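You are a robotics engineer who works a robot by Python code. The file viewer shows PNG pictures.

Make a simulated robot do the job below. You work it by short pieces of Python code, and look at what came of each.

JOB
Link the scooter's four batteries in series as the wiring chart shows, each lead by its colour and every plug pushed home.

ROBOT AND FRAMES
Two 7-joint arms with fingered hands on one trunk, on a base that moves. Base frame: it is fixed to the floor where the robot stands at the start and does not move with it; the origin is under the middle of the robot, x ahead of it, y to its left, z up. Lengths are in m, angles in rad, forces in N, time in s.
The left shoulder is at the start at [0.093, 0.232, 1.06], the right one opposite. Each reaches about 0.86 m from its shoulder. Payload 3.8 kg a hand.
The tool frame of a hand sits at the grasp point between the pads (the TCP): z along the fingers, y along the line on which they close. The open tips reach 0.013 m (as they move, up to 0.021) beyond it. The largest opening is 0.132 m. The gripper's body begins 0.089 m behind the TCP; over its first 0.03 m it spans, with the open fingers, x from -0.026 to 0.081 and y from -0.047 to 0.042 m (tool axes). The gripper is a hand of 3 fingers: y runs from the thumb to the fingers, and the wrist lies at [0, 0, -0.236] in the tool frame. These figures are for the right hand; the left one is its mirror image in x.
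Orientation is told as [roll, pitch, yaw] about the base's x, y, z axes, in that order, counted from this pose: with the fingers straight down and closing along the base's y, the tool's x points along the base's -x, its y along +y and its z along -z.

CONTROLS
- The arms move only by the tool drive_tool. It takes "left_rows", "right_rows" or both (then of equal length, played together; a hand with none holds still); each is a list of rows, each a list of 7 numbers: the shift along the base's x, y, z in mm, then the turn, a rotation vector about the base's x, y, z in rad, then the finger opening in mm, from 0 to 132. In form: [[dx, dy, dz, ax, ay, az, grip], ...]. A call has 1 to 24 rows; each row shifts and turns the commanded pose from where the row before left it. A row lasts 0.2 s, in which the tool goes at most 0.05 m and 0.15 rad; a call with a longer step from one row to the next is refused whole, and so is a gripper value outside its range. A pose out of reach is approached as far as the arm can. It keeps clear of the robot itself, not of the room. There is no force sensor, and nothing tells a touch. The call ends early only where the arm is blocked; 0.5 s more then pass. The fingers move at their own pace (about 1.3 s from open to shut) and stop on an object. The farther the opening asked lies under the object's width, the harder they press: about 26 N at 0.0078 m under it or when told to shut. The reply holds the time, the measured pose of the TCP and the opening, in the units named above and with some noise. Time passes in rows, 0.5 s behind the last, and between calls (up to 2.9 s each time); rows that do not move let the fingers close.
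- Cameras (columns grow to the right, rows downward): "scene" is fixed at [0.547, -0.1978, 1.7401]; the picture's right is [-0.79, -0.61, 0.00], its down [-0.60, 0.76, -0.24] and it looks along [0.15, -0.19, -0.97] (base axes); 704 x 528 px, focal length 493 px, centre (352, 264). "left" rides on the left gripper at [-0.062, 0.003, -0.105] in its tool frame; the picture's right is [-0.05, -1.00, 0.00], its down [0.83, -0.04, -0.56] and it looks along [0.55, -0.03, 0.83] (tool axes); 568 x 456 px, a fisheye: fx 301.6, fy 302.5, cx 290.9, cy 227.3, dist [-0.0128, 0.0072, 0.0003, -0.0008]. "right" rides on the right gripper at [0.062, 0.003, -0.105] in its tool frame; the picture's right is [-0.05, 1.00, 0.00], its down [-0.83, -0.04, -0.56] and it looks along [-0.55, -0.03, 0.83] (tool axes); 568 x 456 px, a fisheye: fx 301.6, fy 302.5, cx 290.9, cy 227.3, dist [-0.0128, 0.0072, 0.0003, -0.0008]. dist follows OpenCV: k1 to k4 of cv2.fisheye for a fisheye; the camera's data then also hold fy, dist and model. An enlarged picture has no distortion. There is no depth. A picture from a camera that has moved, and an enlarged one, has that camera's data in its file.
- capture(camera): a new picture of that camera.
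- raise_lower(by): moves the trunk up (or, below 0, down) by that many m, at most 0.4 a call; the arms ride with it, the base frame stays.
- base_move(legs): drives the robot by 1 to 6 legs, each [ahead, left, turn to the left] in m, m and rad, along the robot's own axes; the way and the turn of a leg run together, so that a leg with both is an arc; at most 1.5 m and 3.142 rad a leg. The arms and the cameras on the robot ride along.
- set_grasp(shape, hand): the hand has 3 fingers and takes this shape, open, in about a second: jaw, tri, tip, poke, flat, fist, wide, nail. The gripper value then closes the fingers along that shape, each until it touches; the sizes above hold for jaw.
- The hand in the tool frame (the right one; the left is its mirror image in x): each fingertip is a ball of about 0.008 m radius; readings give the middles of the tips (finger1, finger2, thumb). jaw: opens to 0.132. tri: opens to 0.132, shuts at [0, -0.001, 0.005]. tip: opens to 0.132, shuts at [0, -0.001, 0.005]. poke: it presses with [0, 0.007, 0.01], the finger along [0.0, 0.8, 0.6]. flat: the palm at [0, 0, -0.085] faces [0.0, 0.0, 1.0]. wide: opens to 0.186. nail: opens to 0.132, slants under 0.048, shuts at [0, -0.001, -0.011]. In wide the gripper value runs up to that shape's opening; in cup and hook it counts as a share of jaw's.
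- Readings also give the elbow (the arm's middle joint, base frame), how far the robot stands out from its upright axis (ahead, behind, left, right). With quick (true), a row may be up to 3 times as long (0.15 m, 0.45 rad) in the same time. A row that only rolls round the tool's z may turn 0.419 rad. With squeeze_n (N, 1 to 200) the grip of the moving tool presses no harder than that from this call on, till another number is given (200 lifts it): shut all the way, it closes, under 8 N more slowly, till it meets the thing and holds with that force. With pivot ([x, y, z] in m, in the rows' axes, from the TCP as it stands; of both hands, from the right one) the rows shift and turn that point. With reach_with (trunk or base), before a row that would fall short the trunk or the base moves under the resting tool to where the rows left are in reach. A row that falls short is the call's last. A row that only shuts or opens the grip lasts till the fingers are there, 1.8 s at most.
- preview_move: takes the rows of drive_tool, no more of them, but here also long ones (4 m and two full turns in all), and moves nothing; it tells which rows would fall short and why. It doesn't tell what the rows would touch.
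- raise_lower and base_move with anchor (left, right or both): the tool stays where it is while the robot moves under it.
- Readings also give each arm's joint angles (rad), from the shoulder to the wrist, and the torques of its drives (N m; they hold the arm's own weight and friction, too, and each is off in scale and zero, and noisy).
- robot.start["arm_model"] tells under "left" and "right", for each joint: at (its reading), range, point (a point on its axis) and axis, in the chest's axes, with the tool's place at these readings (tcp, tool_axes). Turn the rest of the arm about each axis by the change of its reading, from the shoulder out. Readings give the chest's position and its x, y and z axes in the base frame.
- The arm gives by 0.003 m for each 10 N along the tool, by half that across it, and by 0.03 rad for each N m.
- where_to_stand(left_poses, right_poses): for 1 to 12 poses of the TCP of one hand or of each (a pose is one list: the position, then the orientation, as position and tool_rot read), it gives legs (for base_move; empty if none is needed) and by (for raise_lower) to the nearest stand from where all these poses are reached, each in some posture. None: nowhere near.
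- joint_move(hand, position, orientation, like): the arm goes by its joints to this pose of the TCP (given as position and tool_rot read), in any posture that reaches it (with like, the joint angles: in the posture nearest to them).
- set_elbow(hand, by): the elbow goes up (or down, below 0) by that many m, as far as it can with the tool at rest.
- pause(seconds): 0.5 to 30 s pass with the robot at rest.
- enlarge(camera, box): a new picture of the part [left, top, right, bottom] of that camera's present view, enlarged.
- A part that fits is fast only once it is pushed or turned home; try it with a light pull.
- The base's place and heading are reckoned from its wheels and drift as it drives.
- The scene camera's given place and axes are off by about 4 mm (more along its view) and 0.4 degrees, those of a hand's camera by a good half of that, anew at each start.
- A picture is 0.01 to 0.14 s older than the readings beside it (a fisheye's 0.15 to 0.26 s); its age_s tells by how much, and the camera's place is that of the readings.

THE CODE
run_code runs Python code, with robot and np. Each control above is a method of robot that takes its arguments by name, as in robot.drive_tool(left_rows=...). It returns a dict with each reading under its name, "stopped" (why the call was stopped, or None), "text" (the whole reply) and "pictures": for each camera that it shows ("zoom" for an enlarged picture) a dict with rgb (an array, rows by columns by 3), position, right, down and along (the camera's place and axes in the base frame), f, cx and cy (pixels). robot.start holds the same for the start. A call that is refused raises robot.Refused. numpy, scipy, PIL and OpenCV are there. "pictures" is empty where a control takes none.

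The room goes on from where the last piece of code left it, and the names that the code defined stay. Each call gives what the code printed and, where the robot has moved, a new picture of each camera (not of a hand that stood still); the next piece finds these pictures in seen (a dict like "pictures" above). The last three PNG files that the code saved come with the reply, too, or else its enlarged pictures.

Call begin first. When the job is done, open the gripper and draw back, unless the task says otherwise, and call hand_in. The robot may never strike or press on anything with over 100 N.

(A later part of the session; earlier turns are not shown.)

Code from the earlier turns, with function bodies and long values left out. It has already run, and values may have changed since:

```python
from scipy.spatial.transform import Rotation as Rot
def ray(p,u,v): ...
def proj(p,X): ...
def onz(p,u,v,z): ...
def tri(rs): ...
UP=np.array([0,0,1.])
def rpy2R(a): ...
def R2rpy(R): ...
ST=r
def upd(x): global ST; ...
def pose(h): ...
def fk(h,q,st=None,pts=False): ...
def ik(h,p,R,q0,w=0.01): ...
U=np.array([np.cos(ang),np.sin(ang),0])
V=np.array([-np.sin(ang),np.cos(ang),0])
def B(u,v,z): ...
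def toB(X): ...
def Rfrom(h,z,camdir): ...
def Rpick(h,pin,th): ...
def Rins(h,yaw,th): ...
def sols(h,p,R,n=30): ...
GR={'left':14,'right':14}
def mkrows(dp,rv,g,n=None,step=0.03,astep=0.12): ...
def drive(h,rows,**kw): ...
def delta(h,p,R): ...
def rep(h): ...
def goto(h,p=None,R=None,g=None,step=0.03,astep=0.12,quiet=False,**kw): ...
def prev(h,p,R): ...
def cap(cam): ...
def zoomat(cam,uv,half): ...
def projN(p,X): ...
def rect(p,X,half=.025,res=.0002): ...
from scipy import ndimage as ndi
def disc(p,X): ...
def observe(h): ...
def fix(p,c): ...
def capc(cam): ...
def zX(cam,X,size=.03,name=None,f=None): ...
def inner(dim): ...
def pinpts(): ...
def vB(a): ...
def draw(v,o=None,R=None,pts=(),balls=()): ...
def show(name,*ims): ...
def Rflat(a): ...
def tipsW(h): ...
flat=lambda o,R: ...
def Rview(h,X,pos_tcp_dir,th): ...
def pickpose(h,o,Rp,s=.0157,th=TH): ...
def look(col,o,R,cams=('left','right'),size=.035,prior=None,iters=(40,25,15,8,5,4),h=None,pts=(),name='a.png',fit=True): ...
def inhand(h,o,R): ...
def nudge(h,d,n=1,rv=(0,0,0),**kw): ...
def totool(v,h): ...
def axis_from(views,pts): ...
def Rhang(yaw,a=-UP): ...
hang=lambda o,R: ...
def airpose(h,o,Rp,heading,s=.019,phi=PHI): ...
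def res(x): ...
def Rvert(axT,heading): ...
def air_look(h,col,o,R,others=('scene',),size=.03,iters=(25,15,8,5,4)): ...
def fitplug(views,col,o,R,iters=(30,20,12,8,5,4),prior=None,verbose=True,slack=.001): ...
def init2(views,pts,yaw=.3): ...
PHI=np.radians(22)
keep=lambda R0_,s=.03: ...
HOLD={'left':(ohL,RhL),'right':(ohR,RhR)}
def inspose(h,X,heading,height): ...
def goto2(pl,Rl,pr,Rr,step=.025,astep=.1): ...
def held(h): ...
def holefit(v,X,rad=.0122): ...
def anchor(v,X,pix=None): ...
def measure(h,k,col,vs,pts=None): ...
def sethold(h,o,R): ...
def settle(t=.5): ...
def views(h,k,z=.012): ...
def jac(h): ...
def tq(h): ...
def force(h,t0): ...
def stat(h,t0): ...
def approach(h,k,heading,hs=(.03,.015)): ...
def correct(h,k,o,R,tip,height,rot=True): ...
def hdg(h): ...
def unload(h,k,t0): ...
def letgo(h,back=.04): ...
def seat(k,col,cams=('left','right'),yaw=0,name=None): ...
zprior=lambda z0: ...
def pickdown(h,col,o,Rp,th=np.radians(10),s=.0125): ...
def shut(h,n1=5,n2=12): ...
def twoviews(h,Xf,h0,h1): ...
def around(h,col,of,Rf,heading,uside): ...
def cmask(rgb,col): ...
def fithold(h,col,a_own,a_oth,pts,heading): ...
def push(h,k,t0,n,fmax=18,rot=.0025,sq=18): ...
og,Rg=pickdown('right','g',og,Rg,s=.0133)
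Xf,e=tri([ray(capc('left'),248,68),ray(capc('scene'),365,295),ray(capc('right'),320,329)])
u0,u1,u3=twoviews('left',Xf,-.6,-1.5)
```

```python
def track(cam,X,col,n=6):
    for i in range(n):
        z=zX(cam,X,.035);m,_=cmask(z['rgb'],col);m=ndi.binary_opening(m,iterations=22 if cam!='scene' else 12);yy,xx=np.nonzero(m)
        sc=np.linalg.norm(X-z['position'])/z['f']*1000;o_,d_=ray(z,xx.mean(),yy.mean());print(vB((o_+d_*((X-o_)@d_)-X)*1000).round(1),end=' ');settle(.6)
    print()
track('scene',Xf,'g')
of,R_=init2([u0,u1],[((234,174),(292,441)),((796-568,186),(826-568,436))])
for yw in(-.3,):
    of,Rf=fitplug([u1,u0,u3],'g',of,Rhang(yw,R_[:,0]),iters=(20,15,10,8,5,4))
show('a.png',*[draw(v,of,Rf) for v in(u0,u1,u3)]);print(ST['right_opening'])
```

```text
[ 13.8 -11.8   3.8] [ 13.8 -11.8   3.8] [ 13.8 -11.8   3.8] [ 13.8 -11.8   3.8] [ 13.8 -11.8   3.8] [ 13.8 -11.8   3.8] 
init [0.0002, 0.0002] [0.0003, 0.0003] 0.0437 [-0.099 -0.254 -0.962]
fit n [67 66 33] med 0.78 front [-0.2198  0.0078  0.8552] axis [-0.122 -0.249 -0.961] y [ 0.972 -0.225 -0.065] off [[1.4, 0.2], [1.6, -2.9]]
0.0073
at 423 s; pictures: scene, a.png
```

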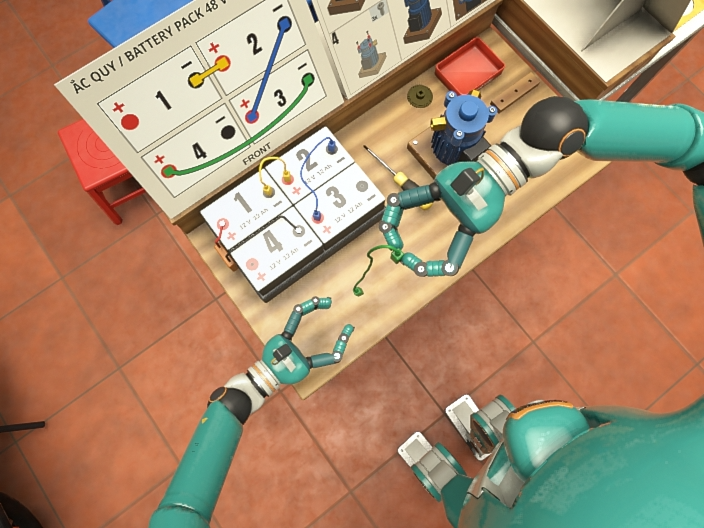

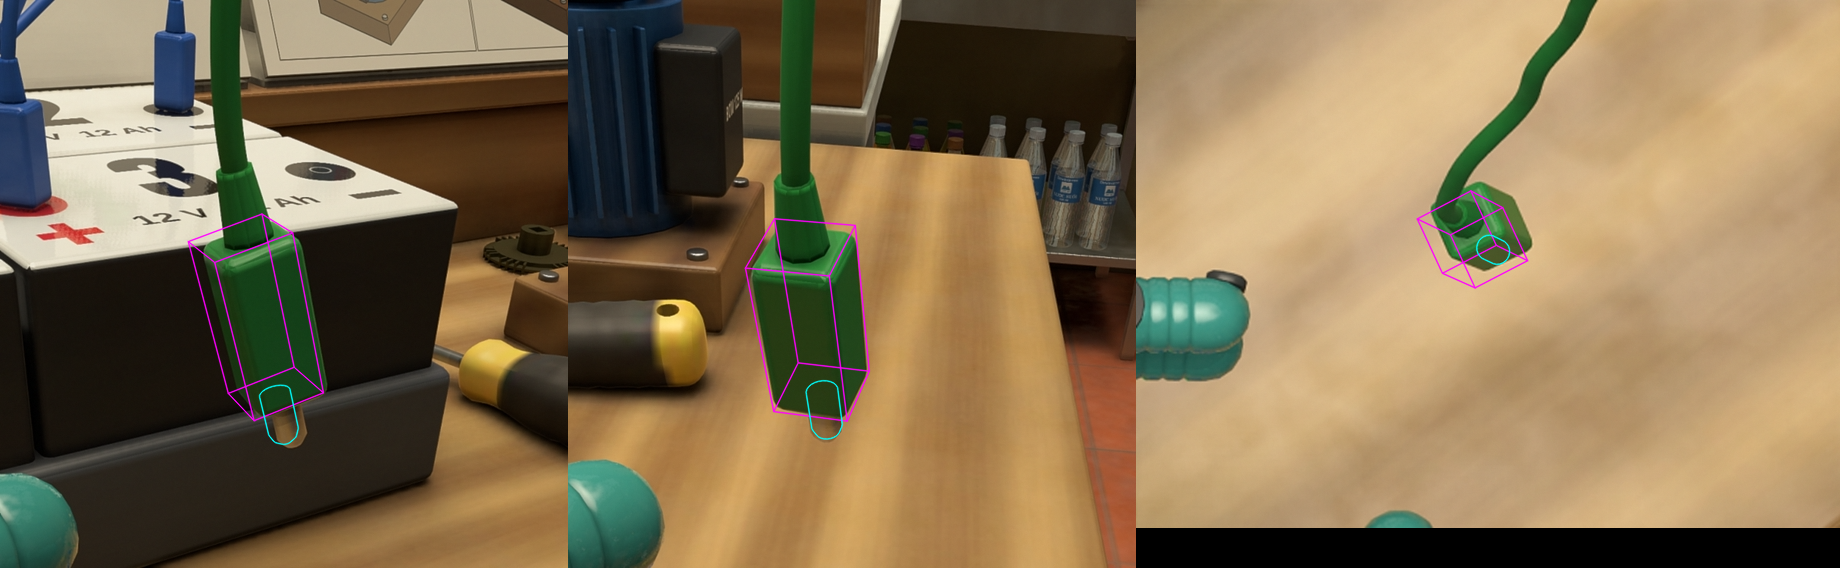

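```python
of=of-V*.001
o1,R1=around('left','g',of,Rf,-1.7,u0)
```

```text
target [-0.2166  0.0155  0.873 ] [-0.231 -0.967 -0.11 ]
left B [-0.2177  0.0154  0.8727] z [-0.233 -0.967 -0.105] open 0.0285 q [ 1.49  0.85 -1.86  1.18  0.35  1.2   2.47] el [-0.36  0.36  1.09]
  err mm [ 1.1 -0.2  0.3] rad [ 0.004 -0.005  0.002]
fit n [75 31 66] med 0.71 front [-0.2184  0.0055  0.8556] axis [-0.095 -0.251 -0.963] y [ 0.986 -0.158 -0.056] off [[0.4, -0.7], [0.1, 1.4]]
tips in plug frame mm (x to pin) [[-27.6, 19.7, 6.6], [-5.4, 19.3, -2.6], [-18.2, -25.4, -2.9]] G [-20.4  -1.8  -7.7] axis in tool [0.93  0.031 0.367]
at 426 s; pictures: scene, left, a.png
```

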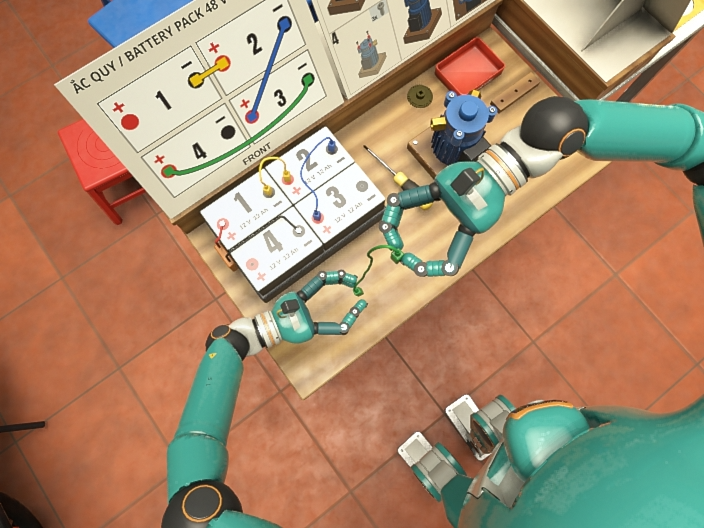

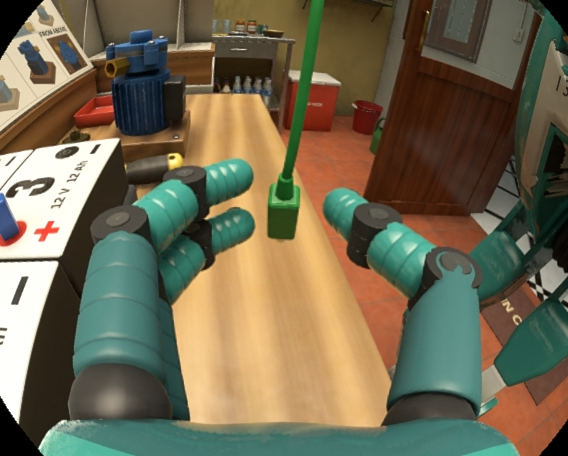

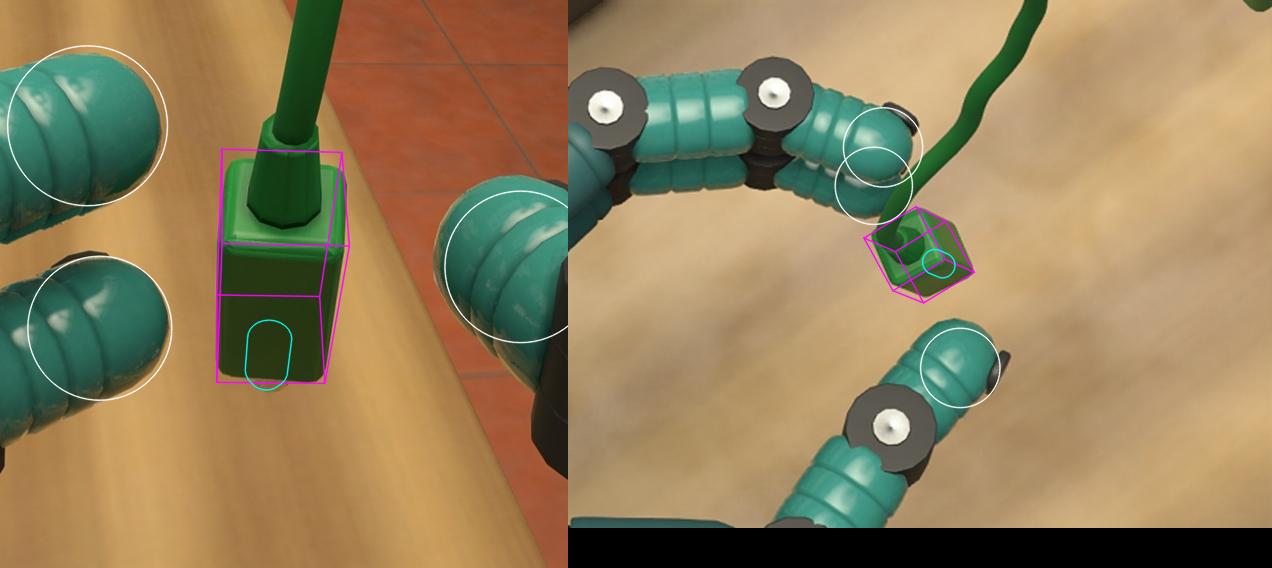

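```python
nudge('left',-R1[:,2]*.001+R1[:,1]*.0015-R1[:,0]*.0003,2)
shut('left')
goto2(B(-.25,.07,.99),Rins('left',-1.2,np.radians(20)),B(-.25,-.06,1.0),Rins('right',1.3,np.radians(15)),step=.015)
settle()
pl_,Rl_=pose('left')
a1=zX('right',pl_-UP*.008,.035);a2=zX('left',pl_,.03)
show('a.png',a1['rgb'],a2['rgb']);print(ST['right_opening'],ST['left_opening'])
```

```text
0.0085 [[-0.0117, 0.0118, 0.0048], [0.0121, 0.0127, 0.0049], [0.0001, -0.0136, 0.0037]]
0.009 [[-0.0117, 0.0118, 0.0048], [0.0121, 0.012, 0.0048], [-0.0002, -0.0115, 0.0036]]
left B [-0.2502  0.0711  0.989 ] z [ 0.333 -0.878 -0.343] open 0.0086 q [ 1.63  1.54 -1.73  2.2   0.58  0.21  2.38] el [-0.49  0.49  1.21]
  err [-0.1 -1.2  1. ] [-0.001 -0.     0.008]
right B [-0.2494 -0.0596  1.0007] z [ 0.255  0.932 -0.257] open 0.0073 q [ 0.92  1.14 -0.74  2.12  1.9  -0.42  0.91] el [-0.48 -0.52  1.05]
  err [-0.6 -0.2 -0.7] [-0.004 -0.003 -0.002]
0.0073 0.0086
at 433 s; pictures: scene, right, left, a.png
```

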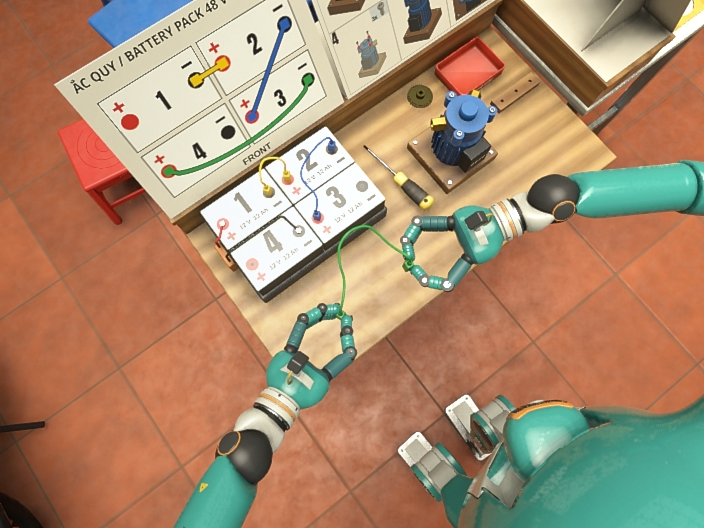

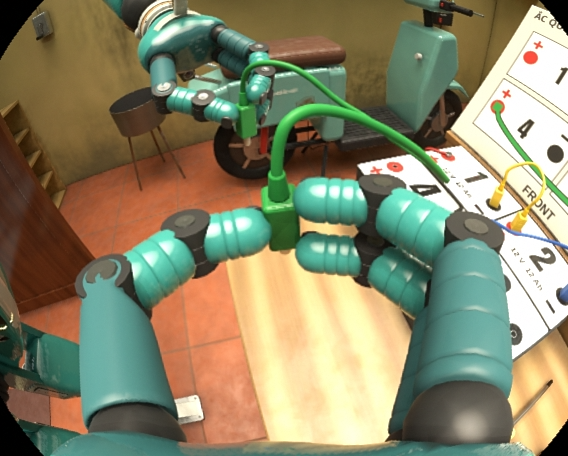

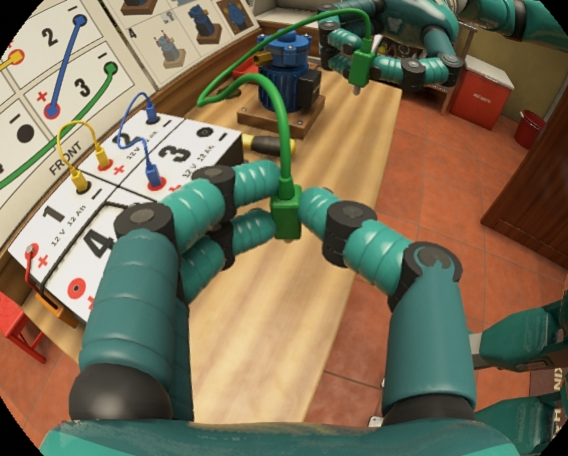

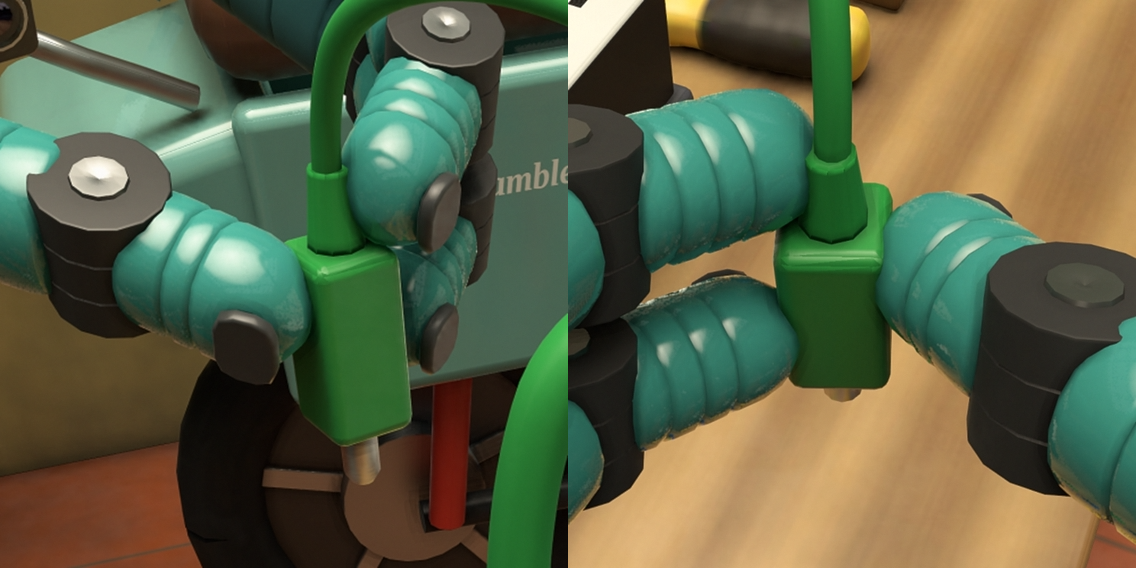

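```python
fithold('left','g',a2,a1,[((327,171),(364,480)),((832-568,163),(843-568,395))],-1.2)
r=upd(robot.set_elbow(hand='left',by=-0.1));rep('left')
Rl=Rvert(HOLD['left'][1][:,0],-1.4);prev('left',B(-.25,.04,1.145),Rl)
goto2(B(-.25,.04,1.145),Rl,B(-.24,-.005,.872),Rins('right',1.4,np.radians(10)),step=.015)
if np.linalg.norm(pose('left')[0]-B(-.25,.04,1.145))<.01:
    GR['right']=44
    drive('right',[[0,0,0,0,0,0,44]],squeeze_n=200)
    nudge('right',-pose('right')[1][:,2]*.065,4)
    upd(robot.set_grasp(shape='tip',hand='right'))
    drive('right',[[0,0,0,0,0,0,44]]);settle(3)
print(ST['left_opening'])
```

```text
init [0.0003, 0.0003] [0.0004, 0.0004] 0.0444 [-0.062 -0.037 -0.997]
fit n [28 33] med 0.57 front [-0.2473  0.0642  0.9665] axis [-0.084 -0.047 -0.995] y [ 0.932  0.349 -0.095] off [[0.5, -0.2]]
tips in plug frame mm (x to pin) [[-32.8, 8.3, 1.3], [-10.7, 10.5, -7.2], [-20.3, -14.0, -3.8]] G [-23.6  -2.8 -10.4] axis in tool [ 0.93  -0.095  0.354]
left B [-0.2499  0.0728  0.9896] z [ 0.34  -0.877 -0.341] open 0.0086 q [ 1.43  1.55 -1.47  2.22  0.16  0.17  2.79] el [-0.5   0.5   1.19]
every row is in reach
left fingertips at the last pose, as now bent (base frame): [[0.625, -0.309, 1.155], [0.629, -0.301, 1.133], [0.604, -0.3, 1.142]]
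left B [-0.251   0.0363  1.144 ] z [ 0.155 -0.92  -0.36 ] open 0.0086 q [ 2.41  1.49 -2.14  2.08  0.21  0.51  3.  ] el [-0.49  0.45  1.32]
  err [1.9 3.3 1. ] [-0.006 -0.002  0.003]
right B [-0.2412 -0.0056  0.8709] z [ 0.172  0.969 -0.175] open 0.0073 q [ 0.71  0.71 -0.7   1.74  2.02 -0.6   0.31] el [-0.5  -0.44  0.92]
  err [1.3 0.3 1.1] [-0.    -0.003  0.005]
0.0086
at 446 s; pictures: scene, right, left, b.png
```

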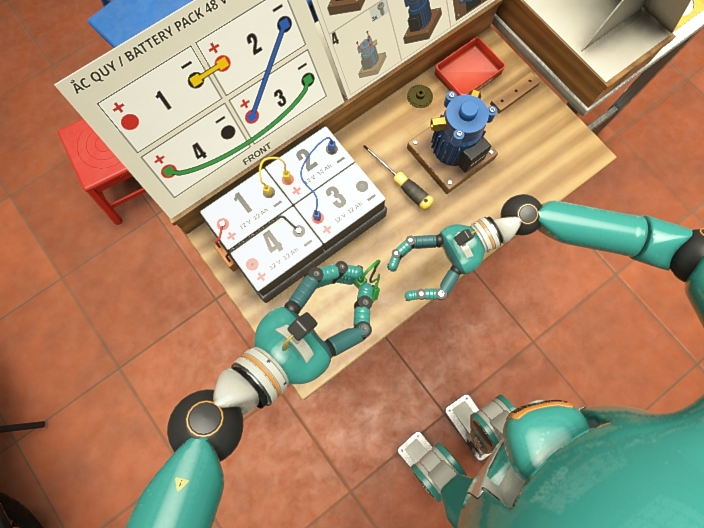

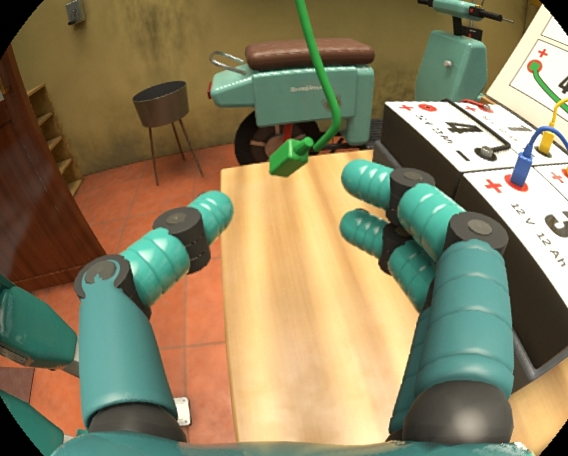

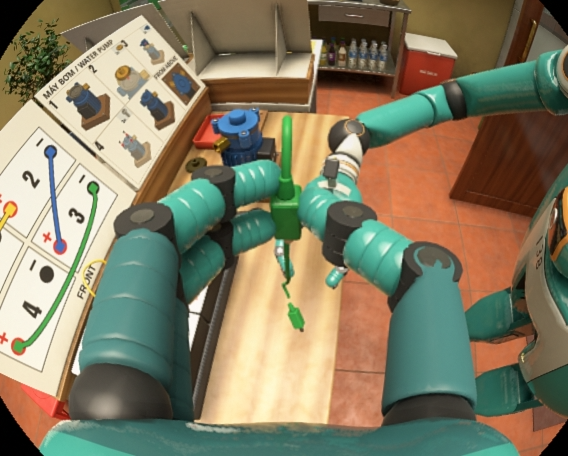

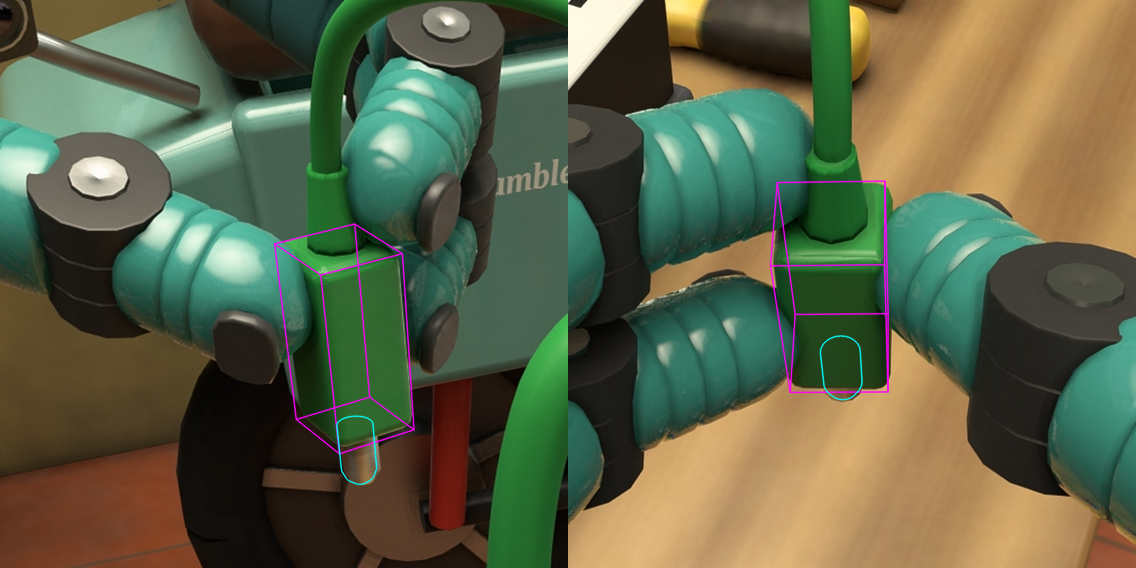

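```python
Xf,e=tri([ray(capc('right'),287,160),ray(capc('left'),296,318)]);print(toB(Xf),e)
u0,u1,u3=twoviews('right',Xf,.7,1.65)
u4=zX('left',Xf,.04);show('b.png',u4['rgb'])
```

```text
[-0.2402 -0.0062  0.8703] [0.0005, 0.0005]
right B [-0.234  -0.0627  0.8506] z [-0.073  0.987 -0.14 ] open 0.0444 q [ 1.5   0.89 -1.96  1.4   0.54  0.96  2.21] el [-0.37 -0.43  1.1 ]
at 456 s; pictures: scene, right, a.png, b.png
```

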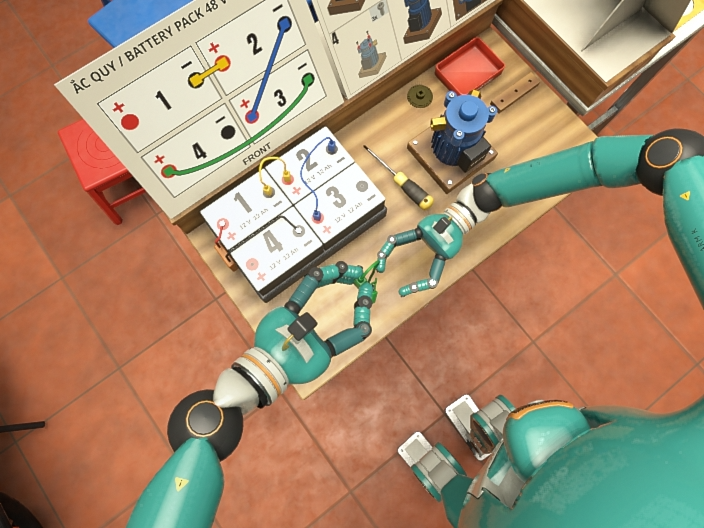

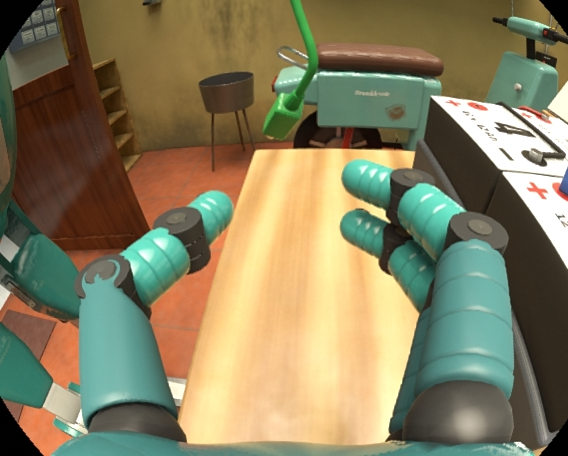

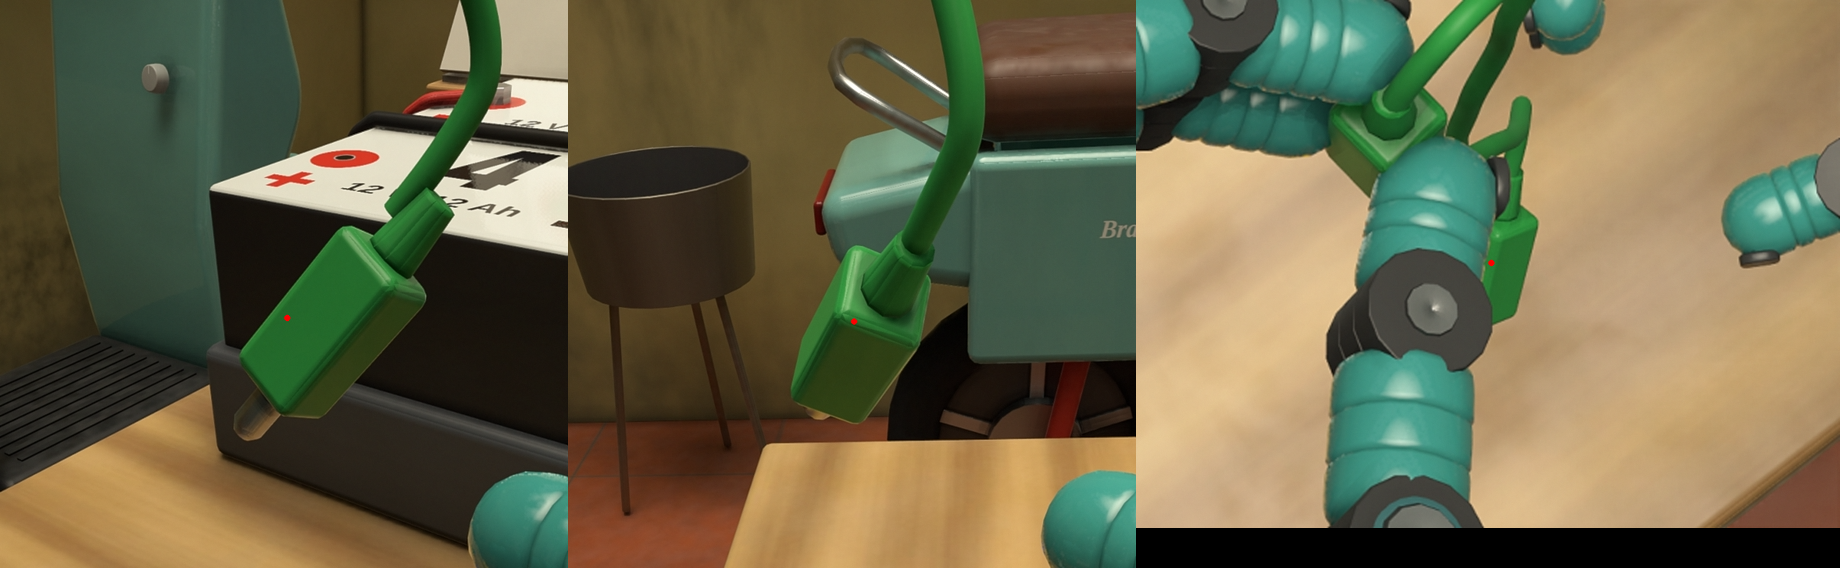

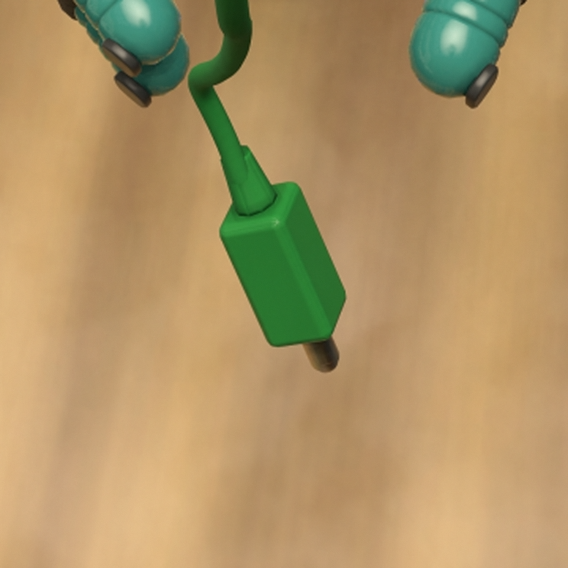

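```python
def waitstill(cam,X,col,maxn=12):
    last=None
    for i in range(maxn):
        m=cmask(zX(cam,X,.038)['rgb'],col)[0];m=ndi.binary_opening(m,iterations=3)
        if last is not None:
            d=(m^last).sum()/m.sum();print(round(d,3),end=' ')
            if d<.012: break
        last=m;settle(.8)
    print()
waitstill('right',Xf,'g')
u1=zX('right',Xf,.038);u4=zX('left',Xf,.04)
d_=U*np.cos(.8)+V*np.sin(.8);goto('right',Xf-d_*.06-UP*.02,Rins('right',.8,np.radians(8)),step=.02,astep=.08);settle();waitstill('right',Xf,'g')
u0=zX('right',Xf,.038);u5=zX('left',Xf,.04)
show('a.png',u0['rgb'],u1['rgb'],u4['rgb'],u5['rgb'])
```

```text
0.227 0.078 0.182 0.074 0.127 0.015 0.013 0.01 
right B [-0.2819 -0.0487  0.8511] z [ 0.69   0.71  -0.136] open 0.0444 q [ 0.76  0.96 -1.3   2.17  2.18  0.62  0.19] el [-0.51 -0.5   0.97]
  err mm [-0.2 -0.5 -0.8] rad [ 0.003  0.005 -0.   ]
0.133 0.128 0.124 0.079 0.123 0.09 0.097 0.11 0.117 0.122 0.09
at 480 s; pictures: scene, right
```

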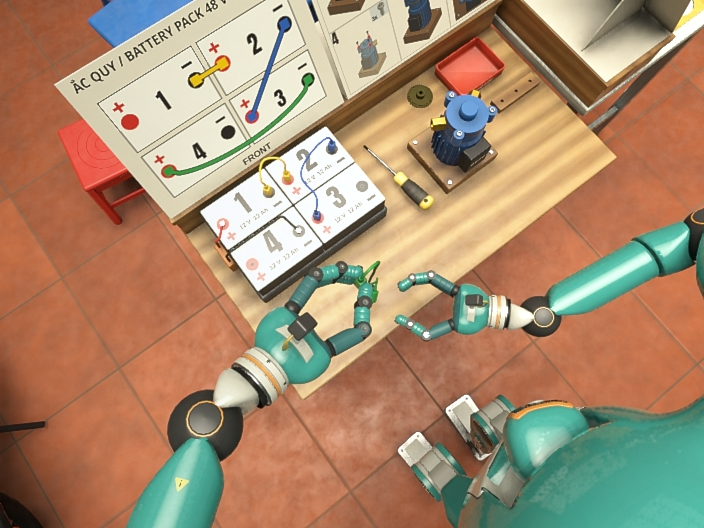

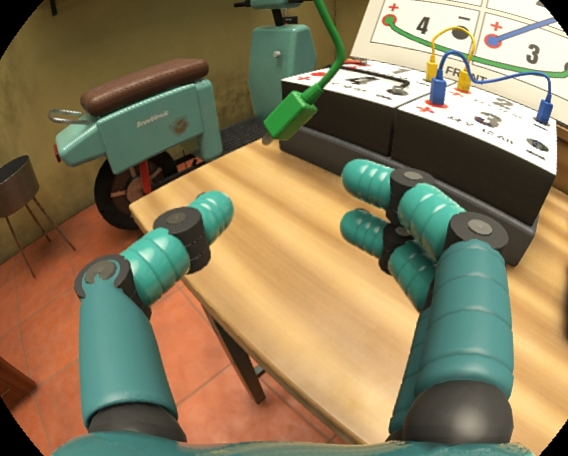

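```python
u0=zX('right',Xf,.038);u5=zX('left',Xf,.04);settle(.5);u0b=zX('right',Xf,.038);u6=zX('left',Xf,.04)
show('a.png',u0['rgb'],u0b['rgb'],u1['rgb']);show('b.png',u4['rgb'],u5['rgb'],u6['rgb']);print(ST['left_opening'])
```

```text
0.0086
at 480 s; pictures: scene, a.png, b.png
```

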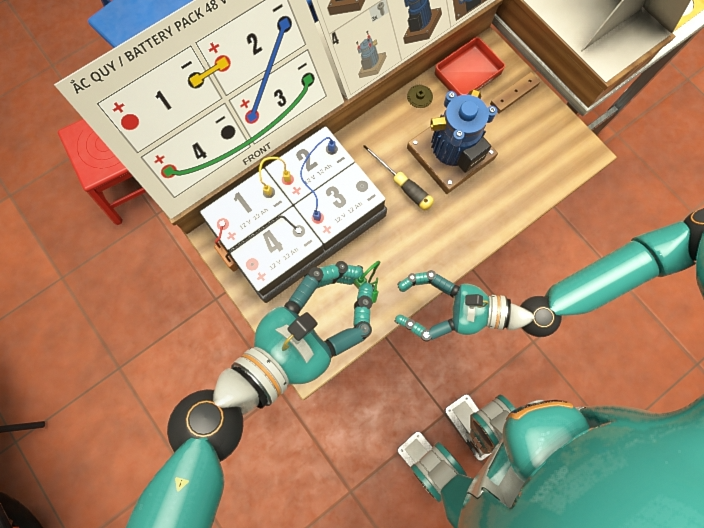

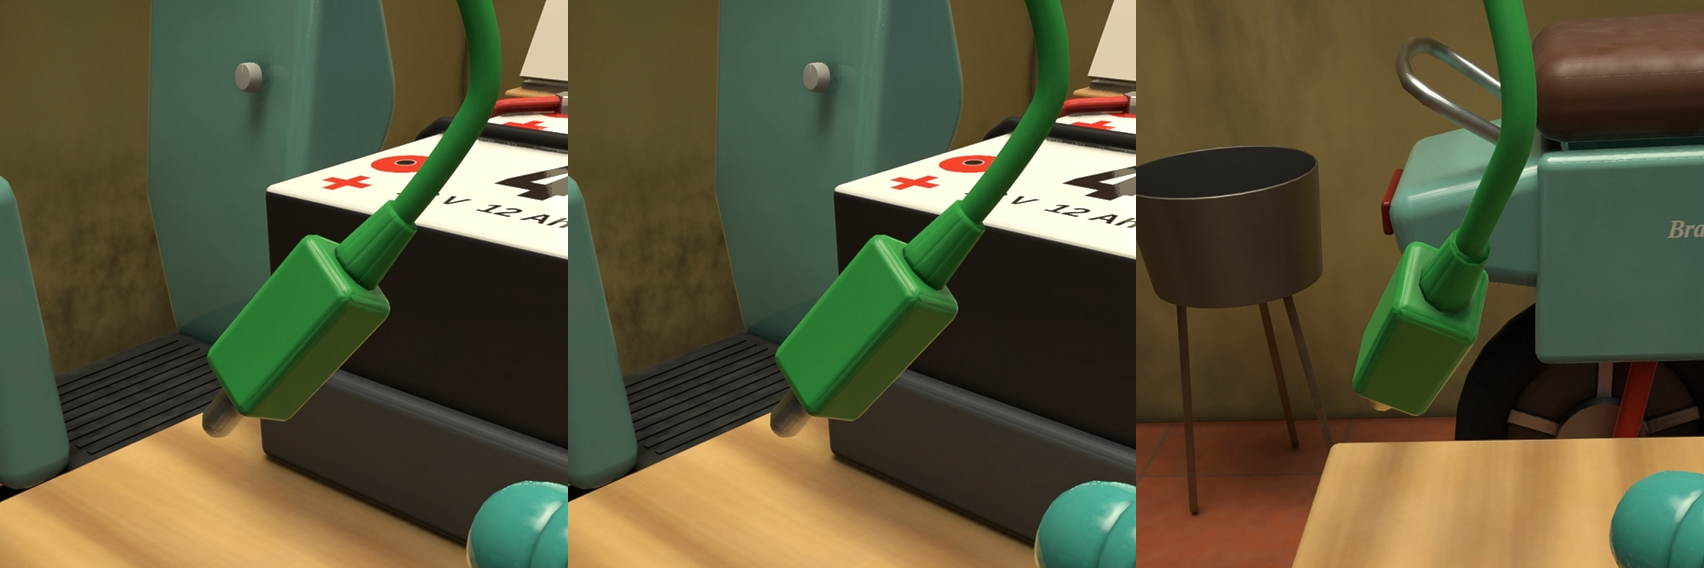

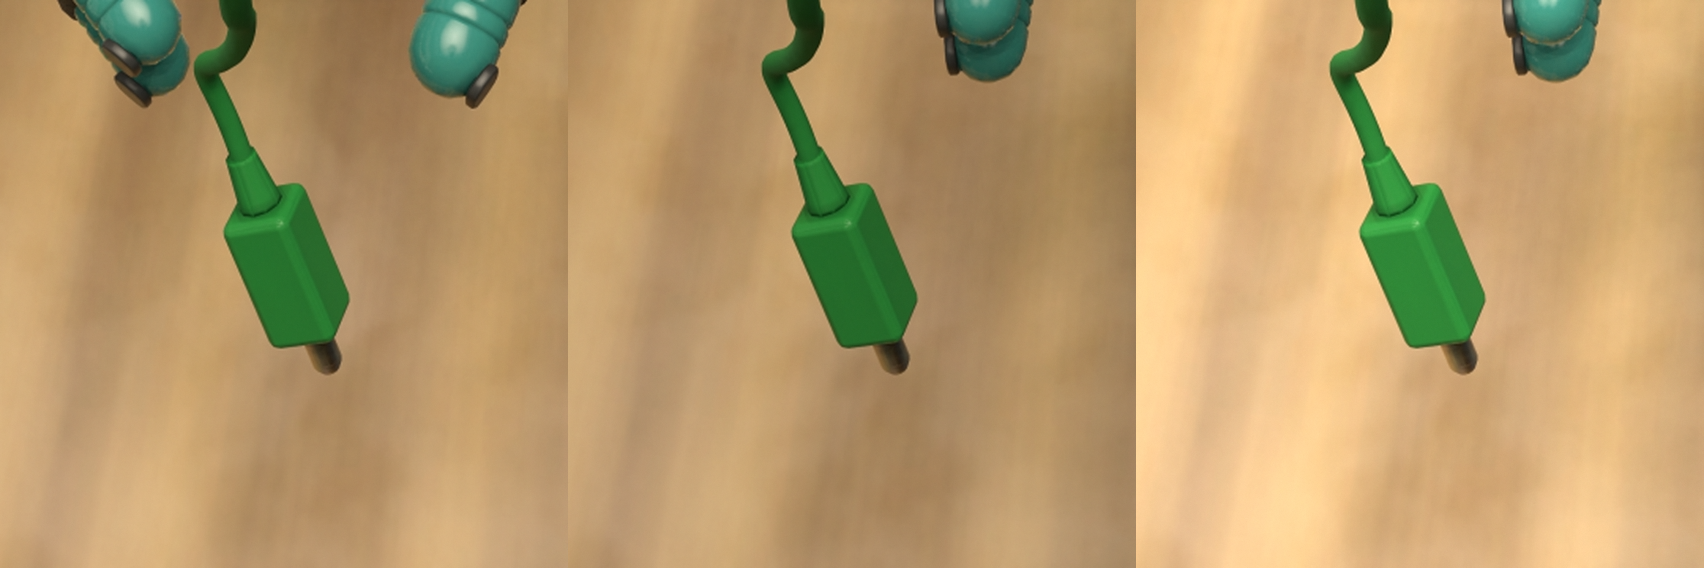

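```python
of,R_=init2([u0,u1,u5],[((402,213),(210,430)),((1473-1136,252),(1385-1136,397)),((808-568,154),(896-568,369))])
of,Rf=fitplug([u0,u1,u5],'g',of,Rhang(0.,R_[:,0]),iters=(20,15,10,8,5,4))
show('a.png',*[draw(v,of,Rf) for v in(u0,u1,u5)])
for hh in(0,1.3,2.8):
    p,R,hd=airpose('right',of,Rf,hh,s=.018,phi=PHI);print(toB(p),'z',vB(R[:,2]),'y',vB(R[:,1]),'wrist',toB(p-R[:,2]*.236));print(ik('right',p,R,np.array(ST['right_joint angles'])));prev('right',p,R)
```

```text
init [0.0006, 0.0007, 0.0004] [0.0004, 0.0004, 0.0] 0.0446 [-0.402  0.565 -0.721]
fit n [60 56 58] med 0.93 front [-0.2473 -0.0029  0.861 ] axis [-0.448  0.528 -0.721] y [ 0.881  0.127 -0.455] off [[1.1, 0.4], [-1.6, 1.6]]
[-0.242  -0.0137  0.877 ] z [ 0.649  0.315 -0.692] y [-0.149 -0.839 -0.523] wrist [-0.3953 -0.0882  1.0403]
(array([ 0.3656, -0.3914, -0.3437,  2.167 ,  2.8523,  1.54  , -0.981 ]), np.float64(0.020996885015085818))
right hand would fall short: row 5, 6, 7, 8 (row 5: joint 5 at its end (1 is at the shoulder); short by 0.006 m and 0.122 rad; another posture of the arm reaches the last pose; with reach_with the robot looks for a place from which the rows are in reach)
right fingertips at the last pose, as now bent (base frame): [[0.61, -0.38, 0.862], [0.595, -0.365, 0.85], [0.623, -0.325, 0.889]]
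[-0.2391 -0.0166  0.8731] z [-0.03   0.976  0.214] y [ 0.881  0.127 -0.455] wrist [-0.2321 -0.247   0.8225]
(array([ 0.829 ,  0.6094, -0.8533,  1.2615,  2.8453, -1.0495,  0.0174]), np.float64(0.0005217852058925322))
every row is in reach
right fingertips at the last pose, as now bent (base frame): [[0.644, -0.355, 0.87], [0.634, -0.348, 0.849], [0.585, -0.347, 0.887]]
[-0.235  -0.0127  0.8734] z [-0.985  0.081  0.152] y [0.149 0.839 0.523] wrist [-0.0025 -0.0317  0.8375]
(array([ 1.5324,  0.2894, -1.593 ,  0.5346,  2.8523, -1.9971, -1.1207]), np.float64(0.6104101368746278))
right hand would fall short: row 11, 12, 13, 14, 15, 16 (row 11: the arm is stretched; short by 0.004 m and 0.14 rad; no clear posture reaches the last pose from here; it does with the base 0.1 m ahead and 0.0 to the left and the trunk moved by -0.3; with reach_with the robot looks for a place from which the rows are in reach)
right fingertips at the last pose, as now bent (base frame): [[0.622, -0.333, 0.899], [0.623, -0.32, 0.879], [0.602, -0.374, 0.857]]
at 480 s; pictures: scene, a.png
```

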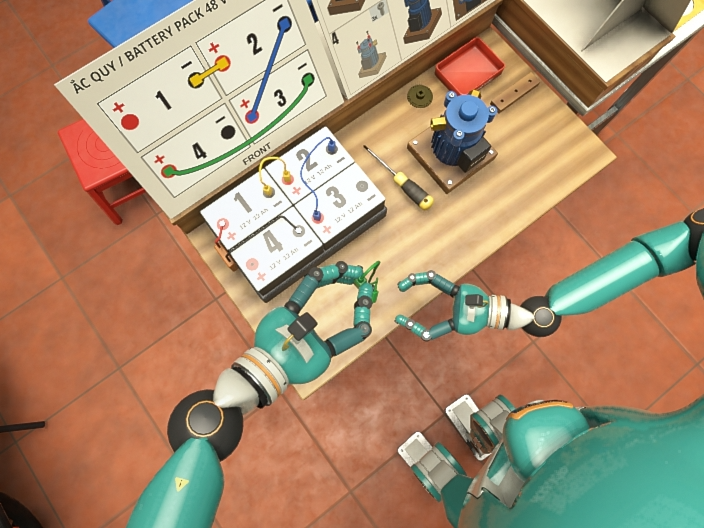

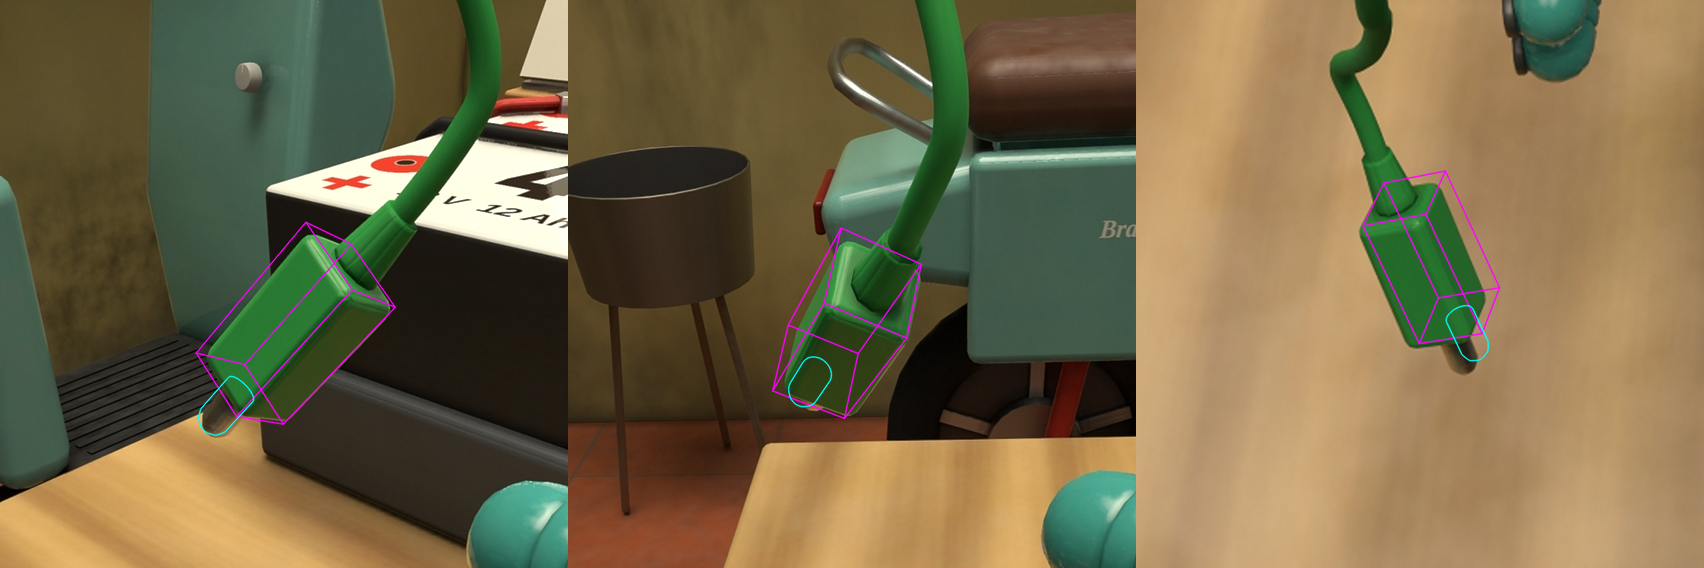

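```python
a=Rf[:,0]+R_[:,0];a/=np.linalg.norm(a);Rf=Rot.from_rotvec(np.cross(Rf[:,0],a)).as_matrix()@Rf
of=of+V*.001
p,R,hd=airpose('right',of,Rf,1.3,s=.018,phi=PHI);print('target',toB(p),vB(R[:,2]))
goto('right',p-R[:,2]*.05+UP*.005,R,g=36,step=.015,astep=.1);settle()
goto('right',p-R[:,2]*.025,R,g=34,step=.015,quiet=True);settle()
goto('right',p,R,g=28,step=.01);settle(1.5)
X=of-Rf[:,0]*.012;vs=[zX('right',X,.03),zX('left',X,.04)]
o1,R1=fitplug(vs+[u0],'g',of,Rf,iters=(20,12,8,5,4));inhand('right',o1,R1)
show('a.png',*[draw(v,o1,R1,balls=tipsW('right')) for v in vs])
```

```text
target [-0.2396 -0.0159  0.873 ] [-0.013  0.974  0.227]
right B [-0.2409 -0.0629  0.8666] z [-0.023  0.974  0.225] open 0.0367 q [ 1.27  0.81 -1.76  1.25  0.62  1.24  2.57] el [-0.4  -0.42  1.03]
  err mm [ 1.5 -2.2  0.1] rad [ 0.001 -0.001 -0.01 ]
right B [-0.2392 -0.017   0.873 ] z [-0.008  0.975  0.224] open 0.0268 q [ 1.28  0.75 -1.73  1.28  0.65  1.13  2.55] el [-0.39 -0.41  1.03]
  err mm [-0.1  1.2  0. ] rad [ 0.003 -0.002  0.006]
fit n [71 49 63] med 0.83 front [-0.2444 -0.0024  0.8607] axis [-0.406  0.533 -0.742] y [ 0.875 -0.007 -0.484] off [[0.8, 1.7], [-1.3, 1.0]]
tips in plug frame mm (x to pin) [[-28.0, 19.8, -6.3], [-5.6, 19.9, 2.5], [-18.6, -24.3, 4.6]] G [-20.1  -0.7   8.3] axis in tool [-0.934  0.023  0.357]
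at 487 s; pictures: scene, right, a.png
```

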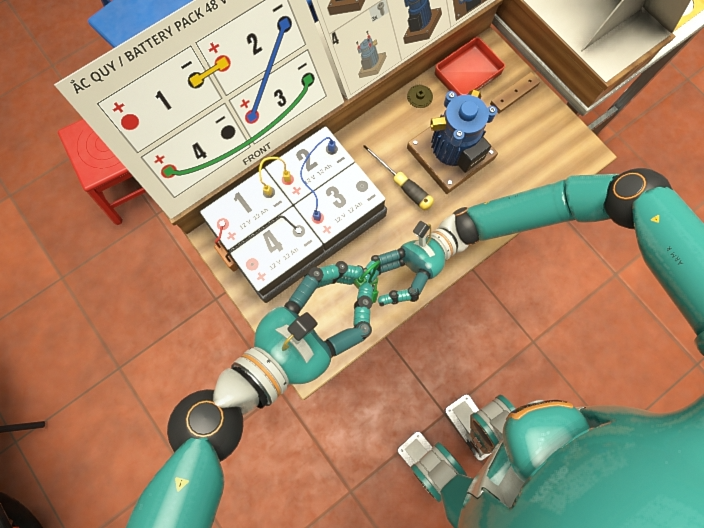

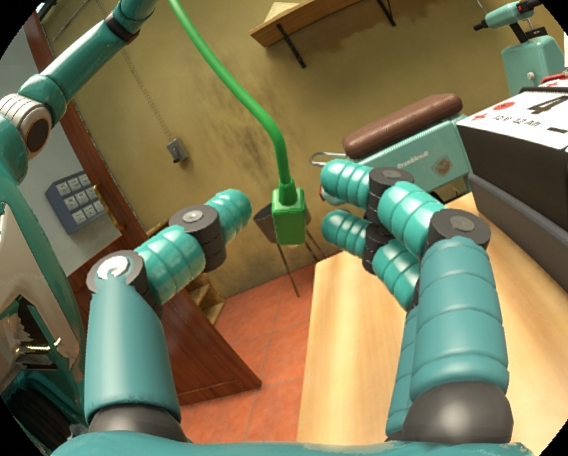

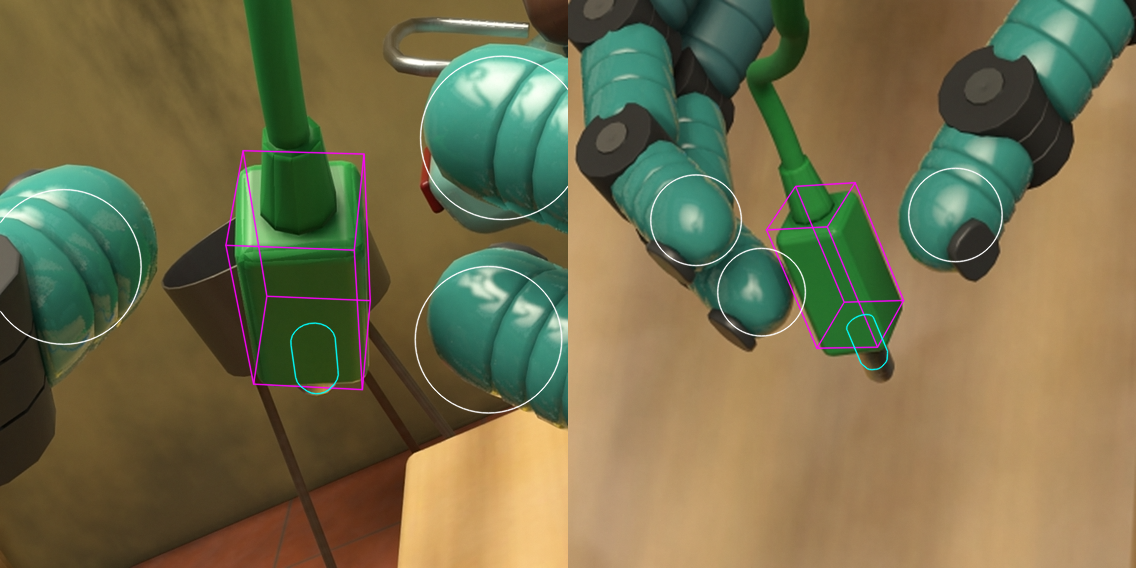

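```python
nudge('right',R1[:,1]*.0007-R1[:,2]*.0003)
shut('right')
goto2(B(-.25,.08,.98),Rvert(HOLD['left'][1][:,0],-1.2),B(-.24,-.07,.96),Rins('right',1.25,np.radians(20)),step=.015)
settle()
pr,_=pose('right')
a1=zX('left',pr-UP*.008,.035);a2=zX('right',pr,.03)
show('a.png',a1['rgb'],a2['rgb']);print(ST['right_opening'],ST['left_opening'])
```

```text
0.009 [[0.012, 0.0098, 0.005], [-0.0121, 0.0127, 0.006], [-0.0003, -0.0129, 0.0041]]
0.0078 [[0.012, 0.0098, 0.005], [-0.012, 0.0118, 0.0046], [0.0003, -0.0123, 0.004]]
left B [-0.2485  0.0805  0.9812] z [ 0.337 -0.874 -0.351] open 0.0086 q [ 1.61  1.55 -1.72  2.19  0.54  0.22  2.3 ] el [-0.49  0.49  1.21]
  err [-1.6 -0.1 -1.2] [0.003 0.002 0.003]
right B [-0.2387 -0.0696  0.9611] z [ 0.294  0.89  -0.349] open 0.0075 q [ 1.56  1.31 -1.64  2.11  0.68  0.12  2.26] el [-0.44 -0.51  1.18]
  err [-1.3 -0.  -1.1] [ 0.007 -0.003 -0.002]
0.0075 0.0086
at 493 s; pictures: scene, right, left, a.png
```

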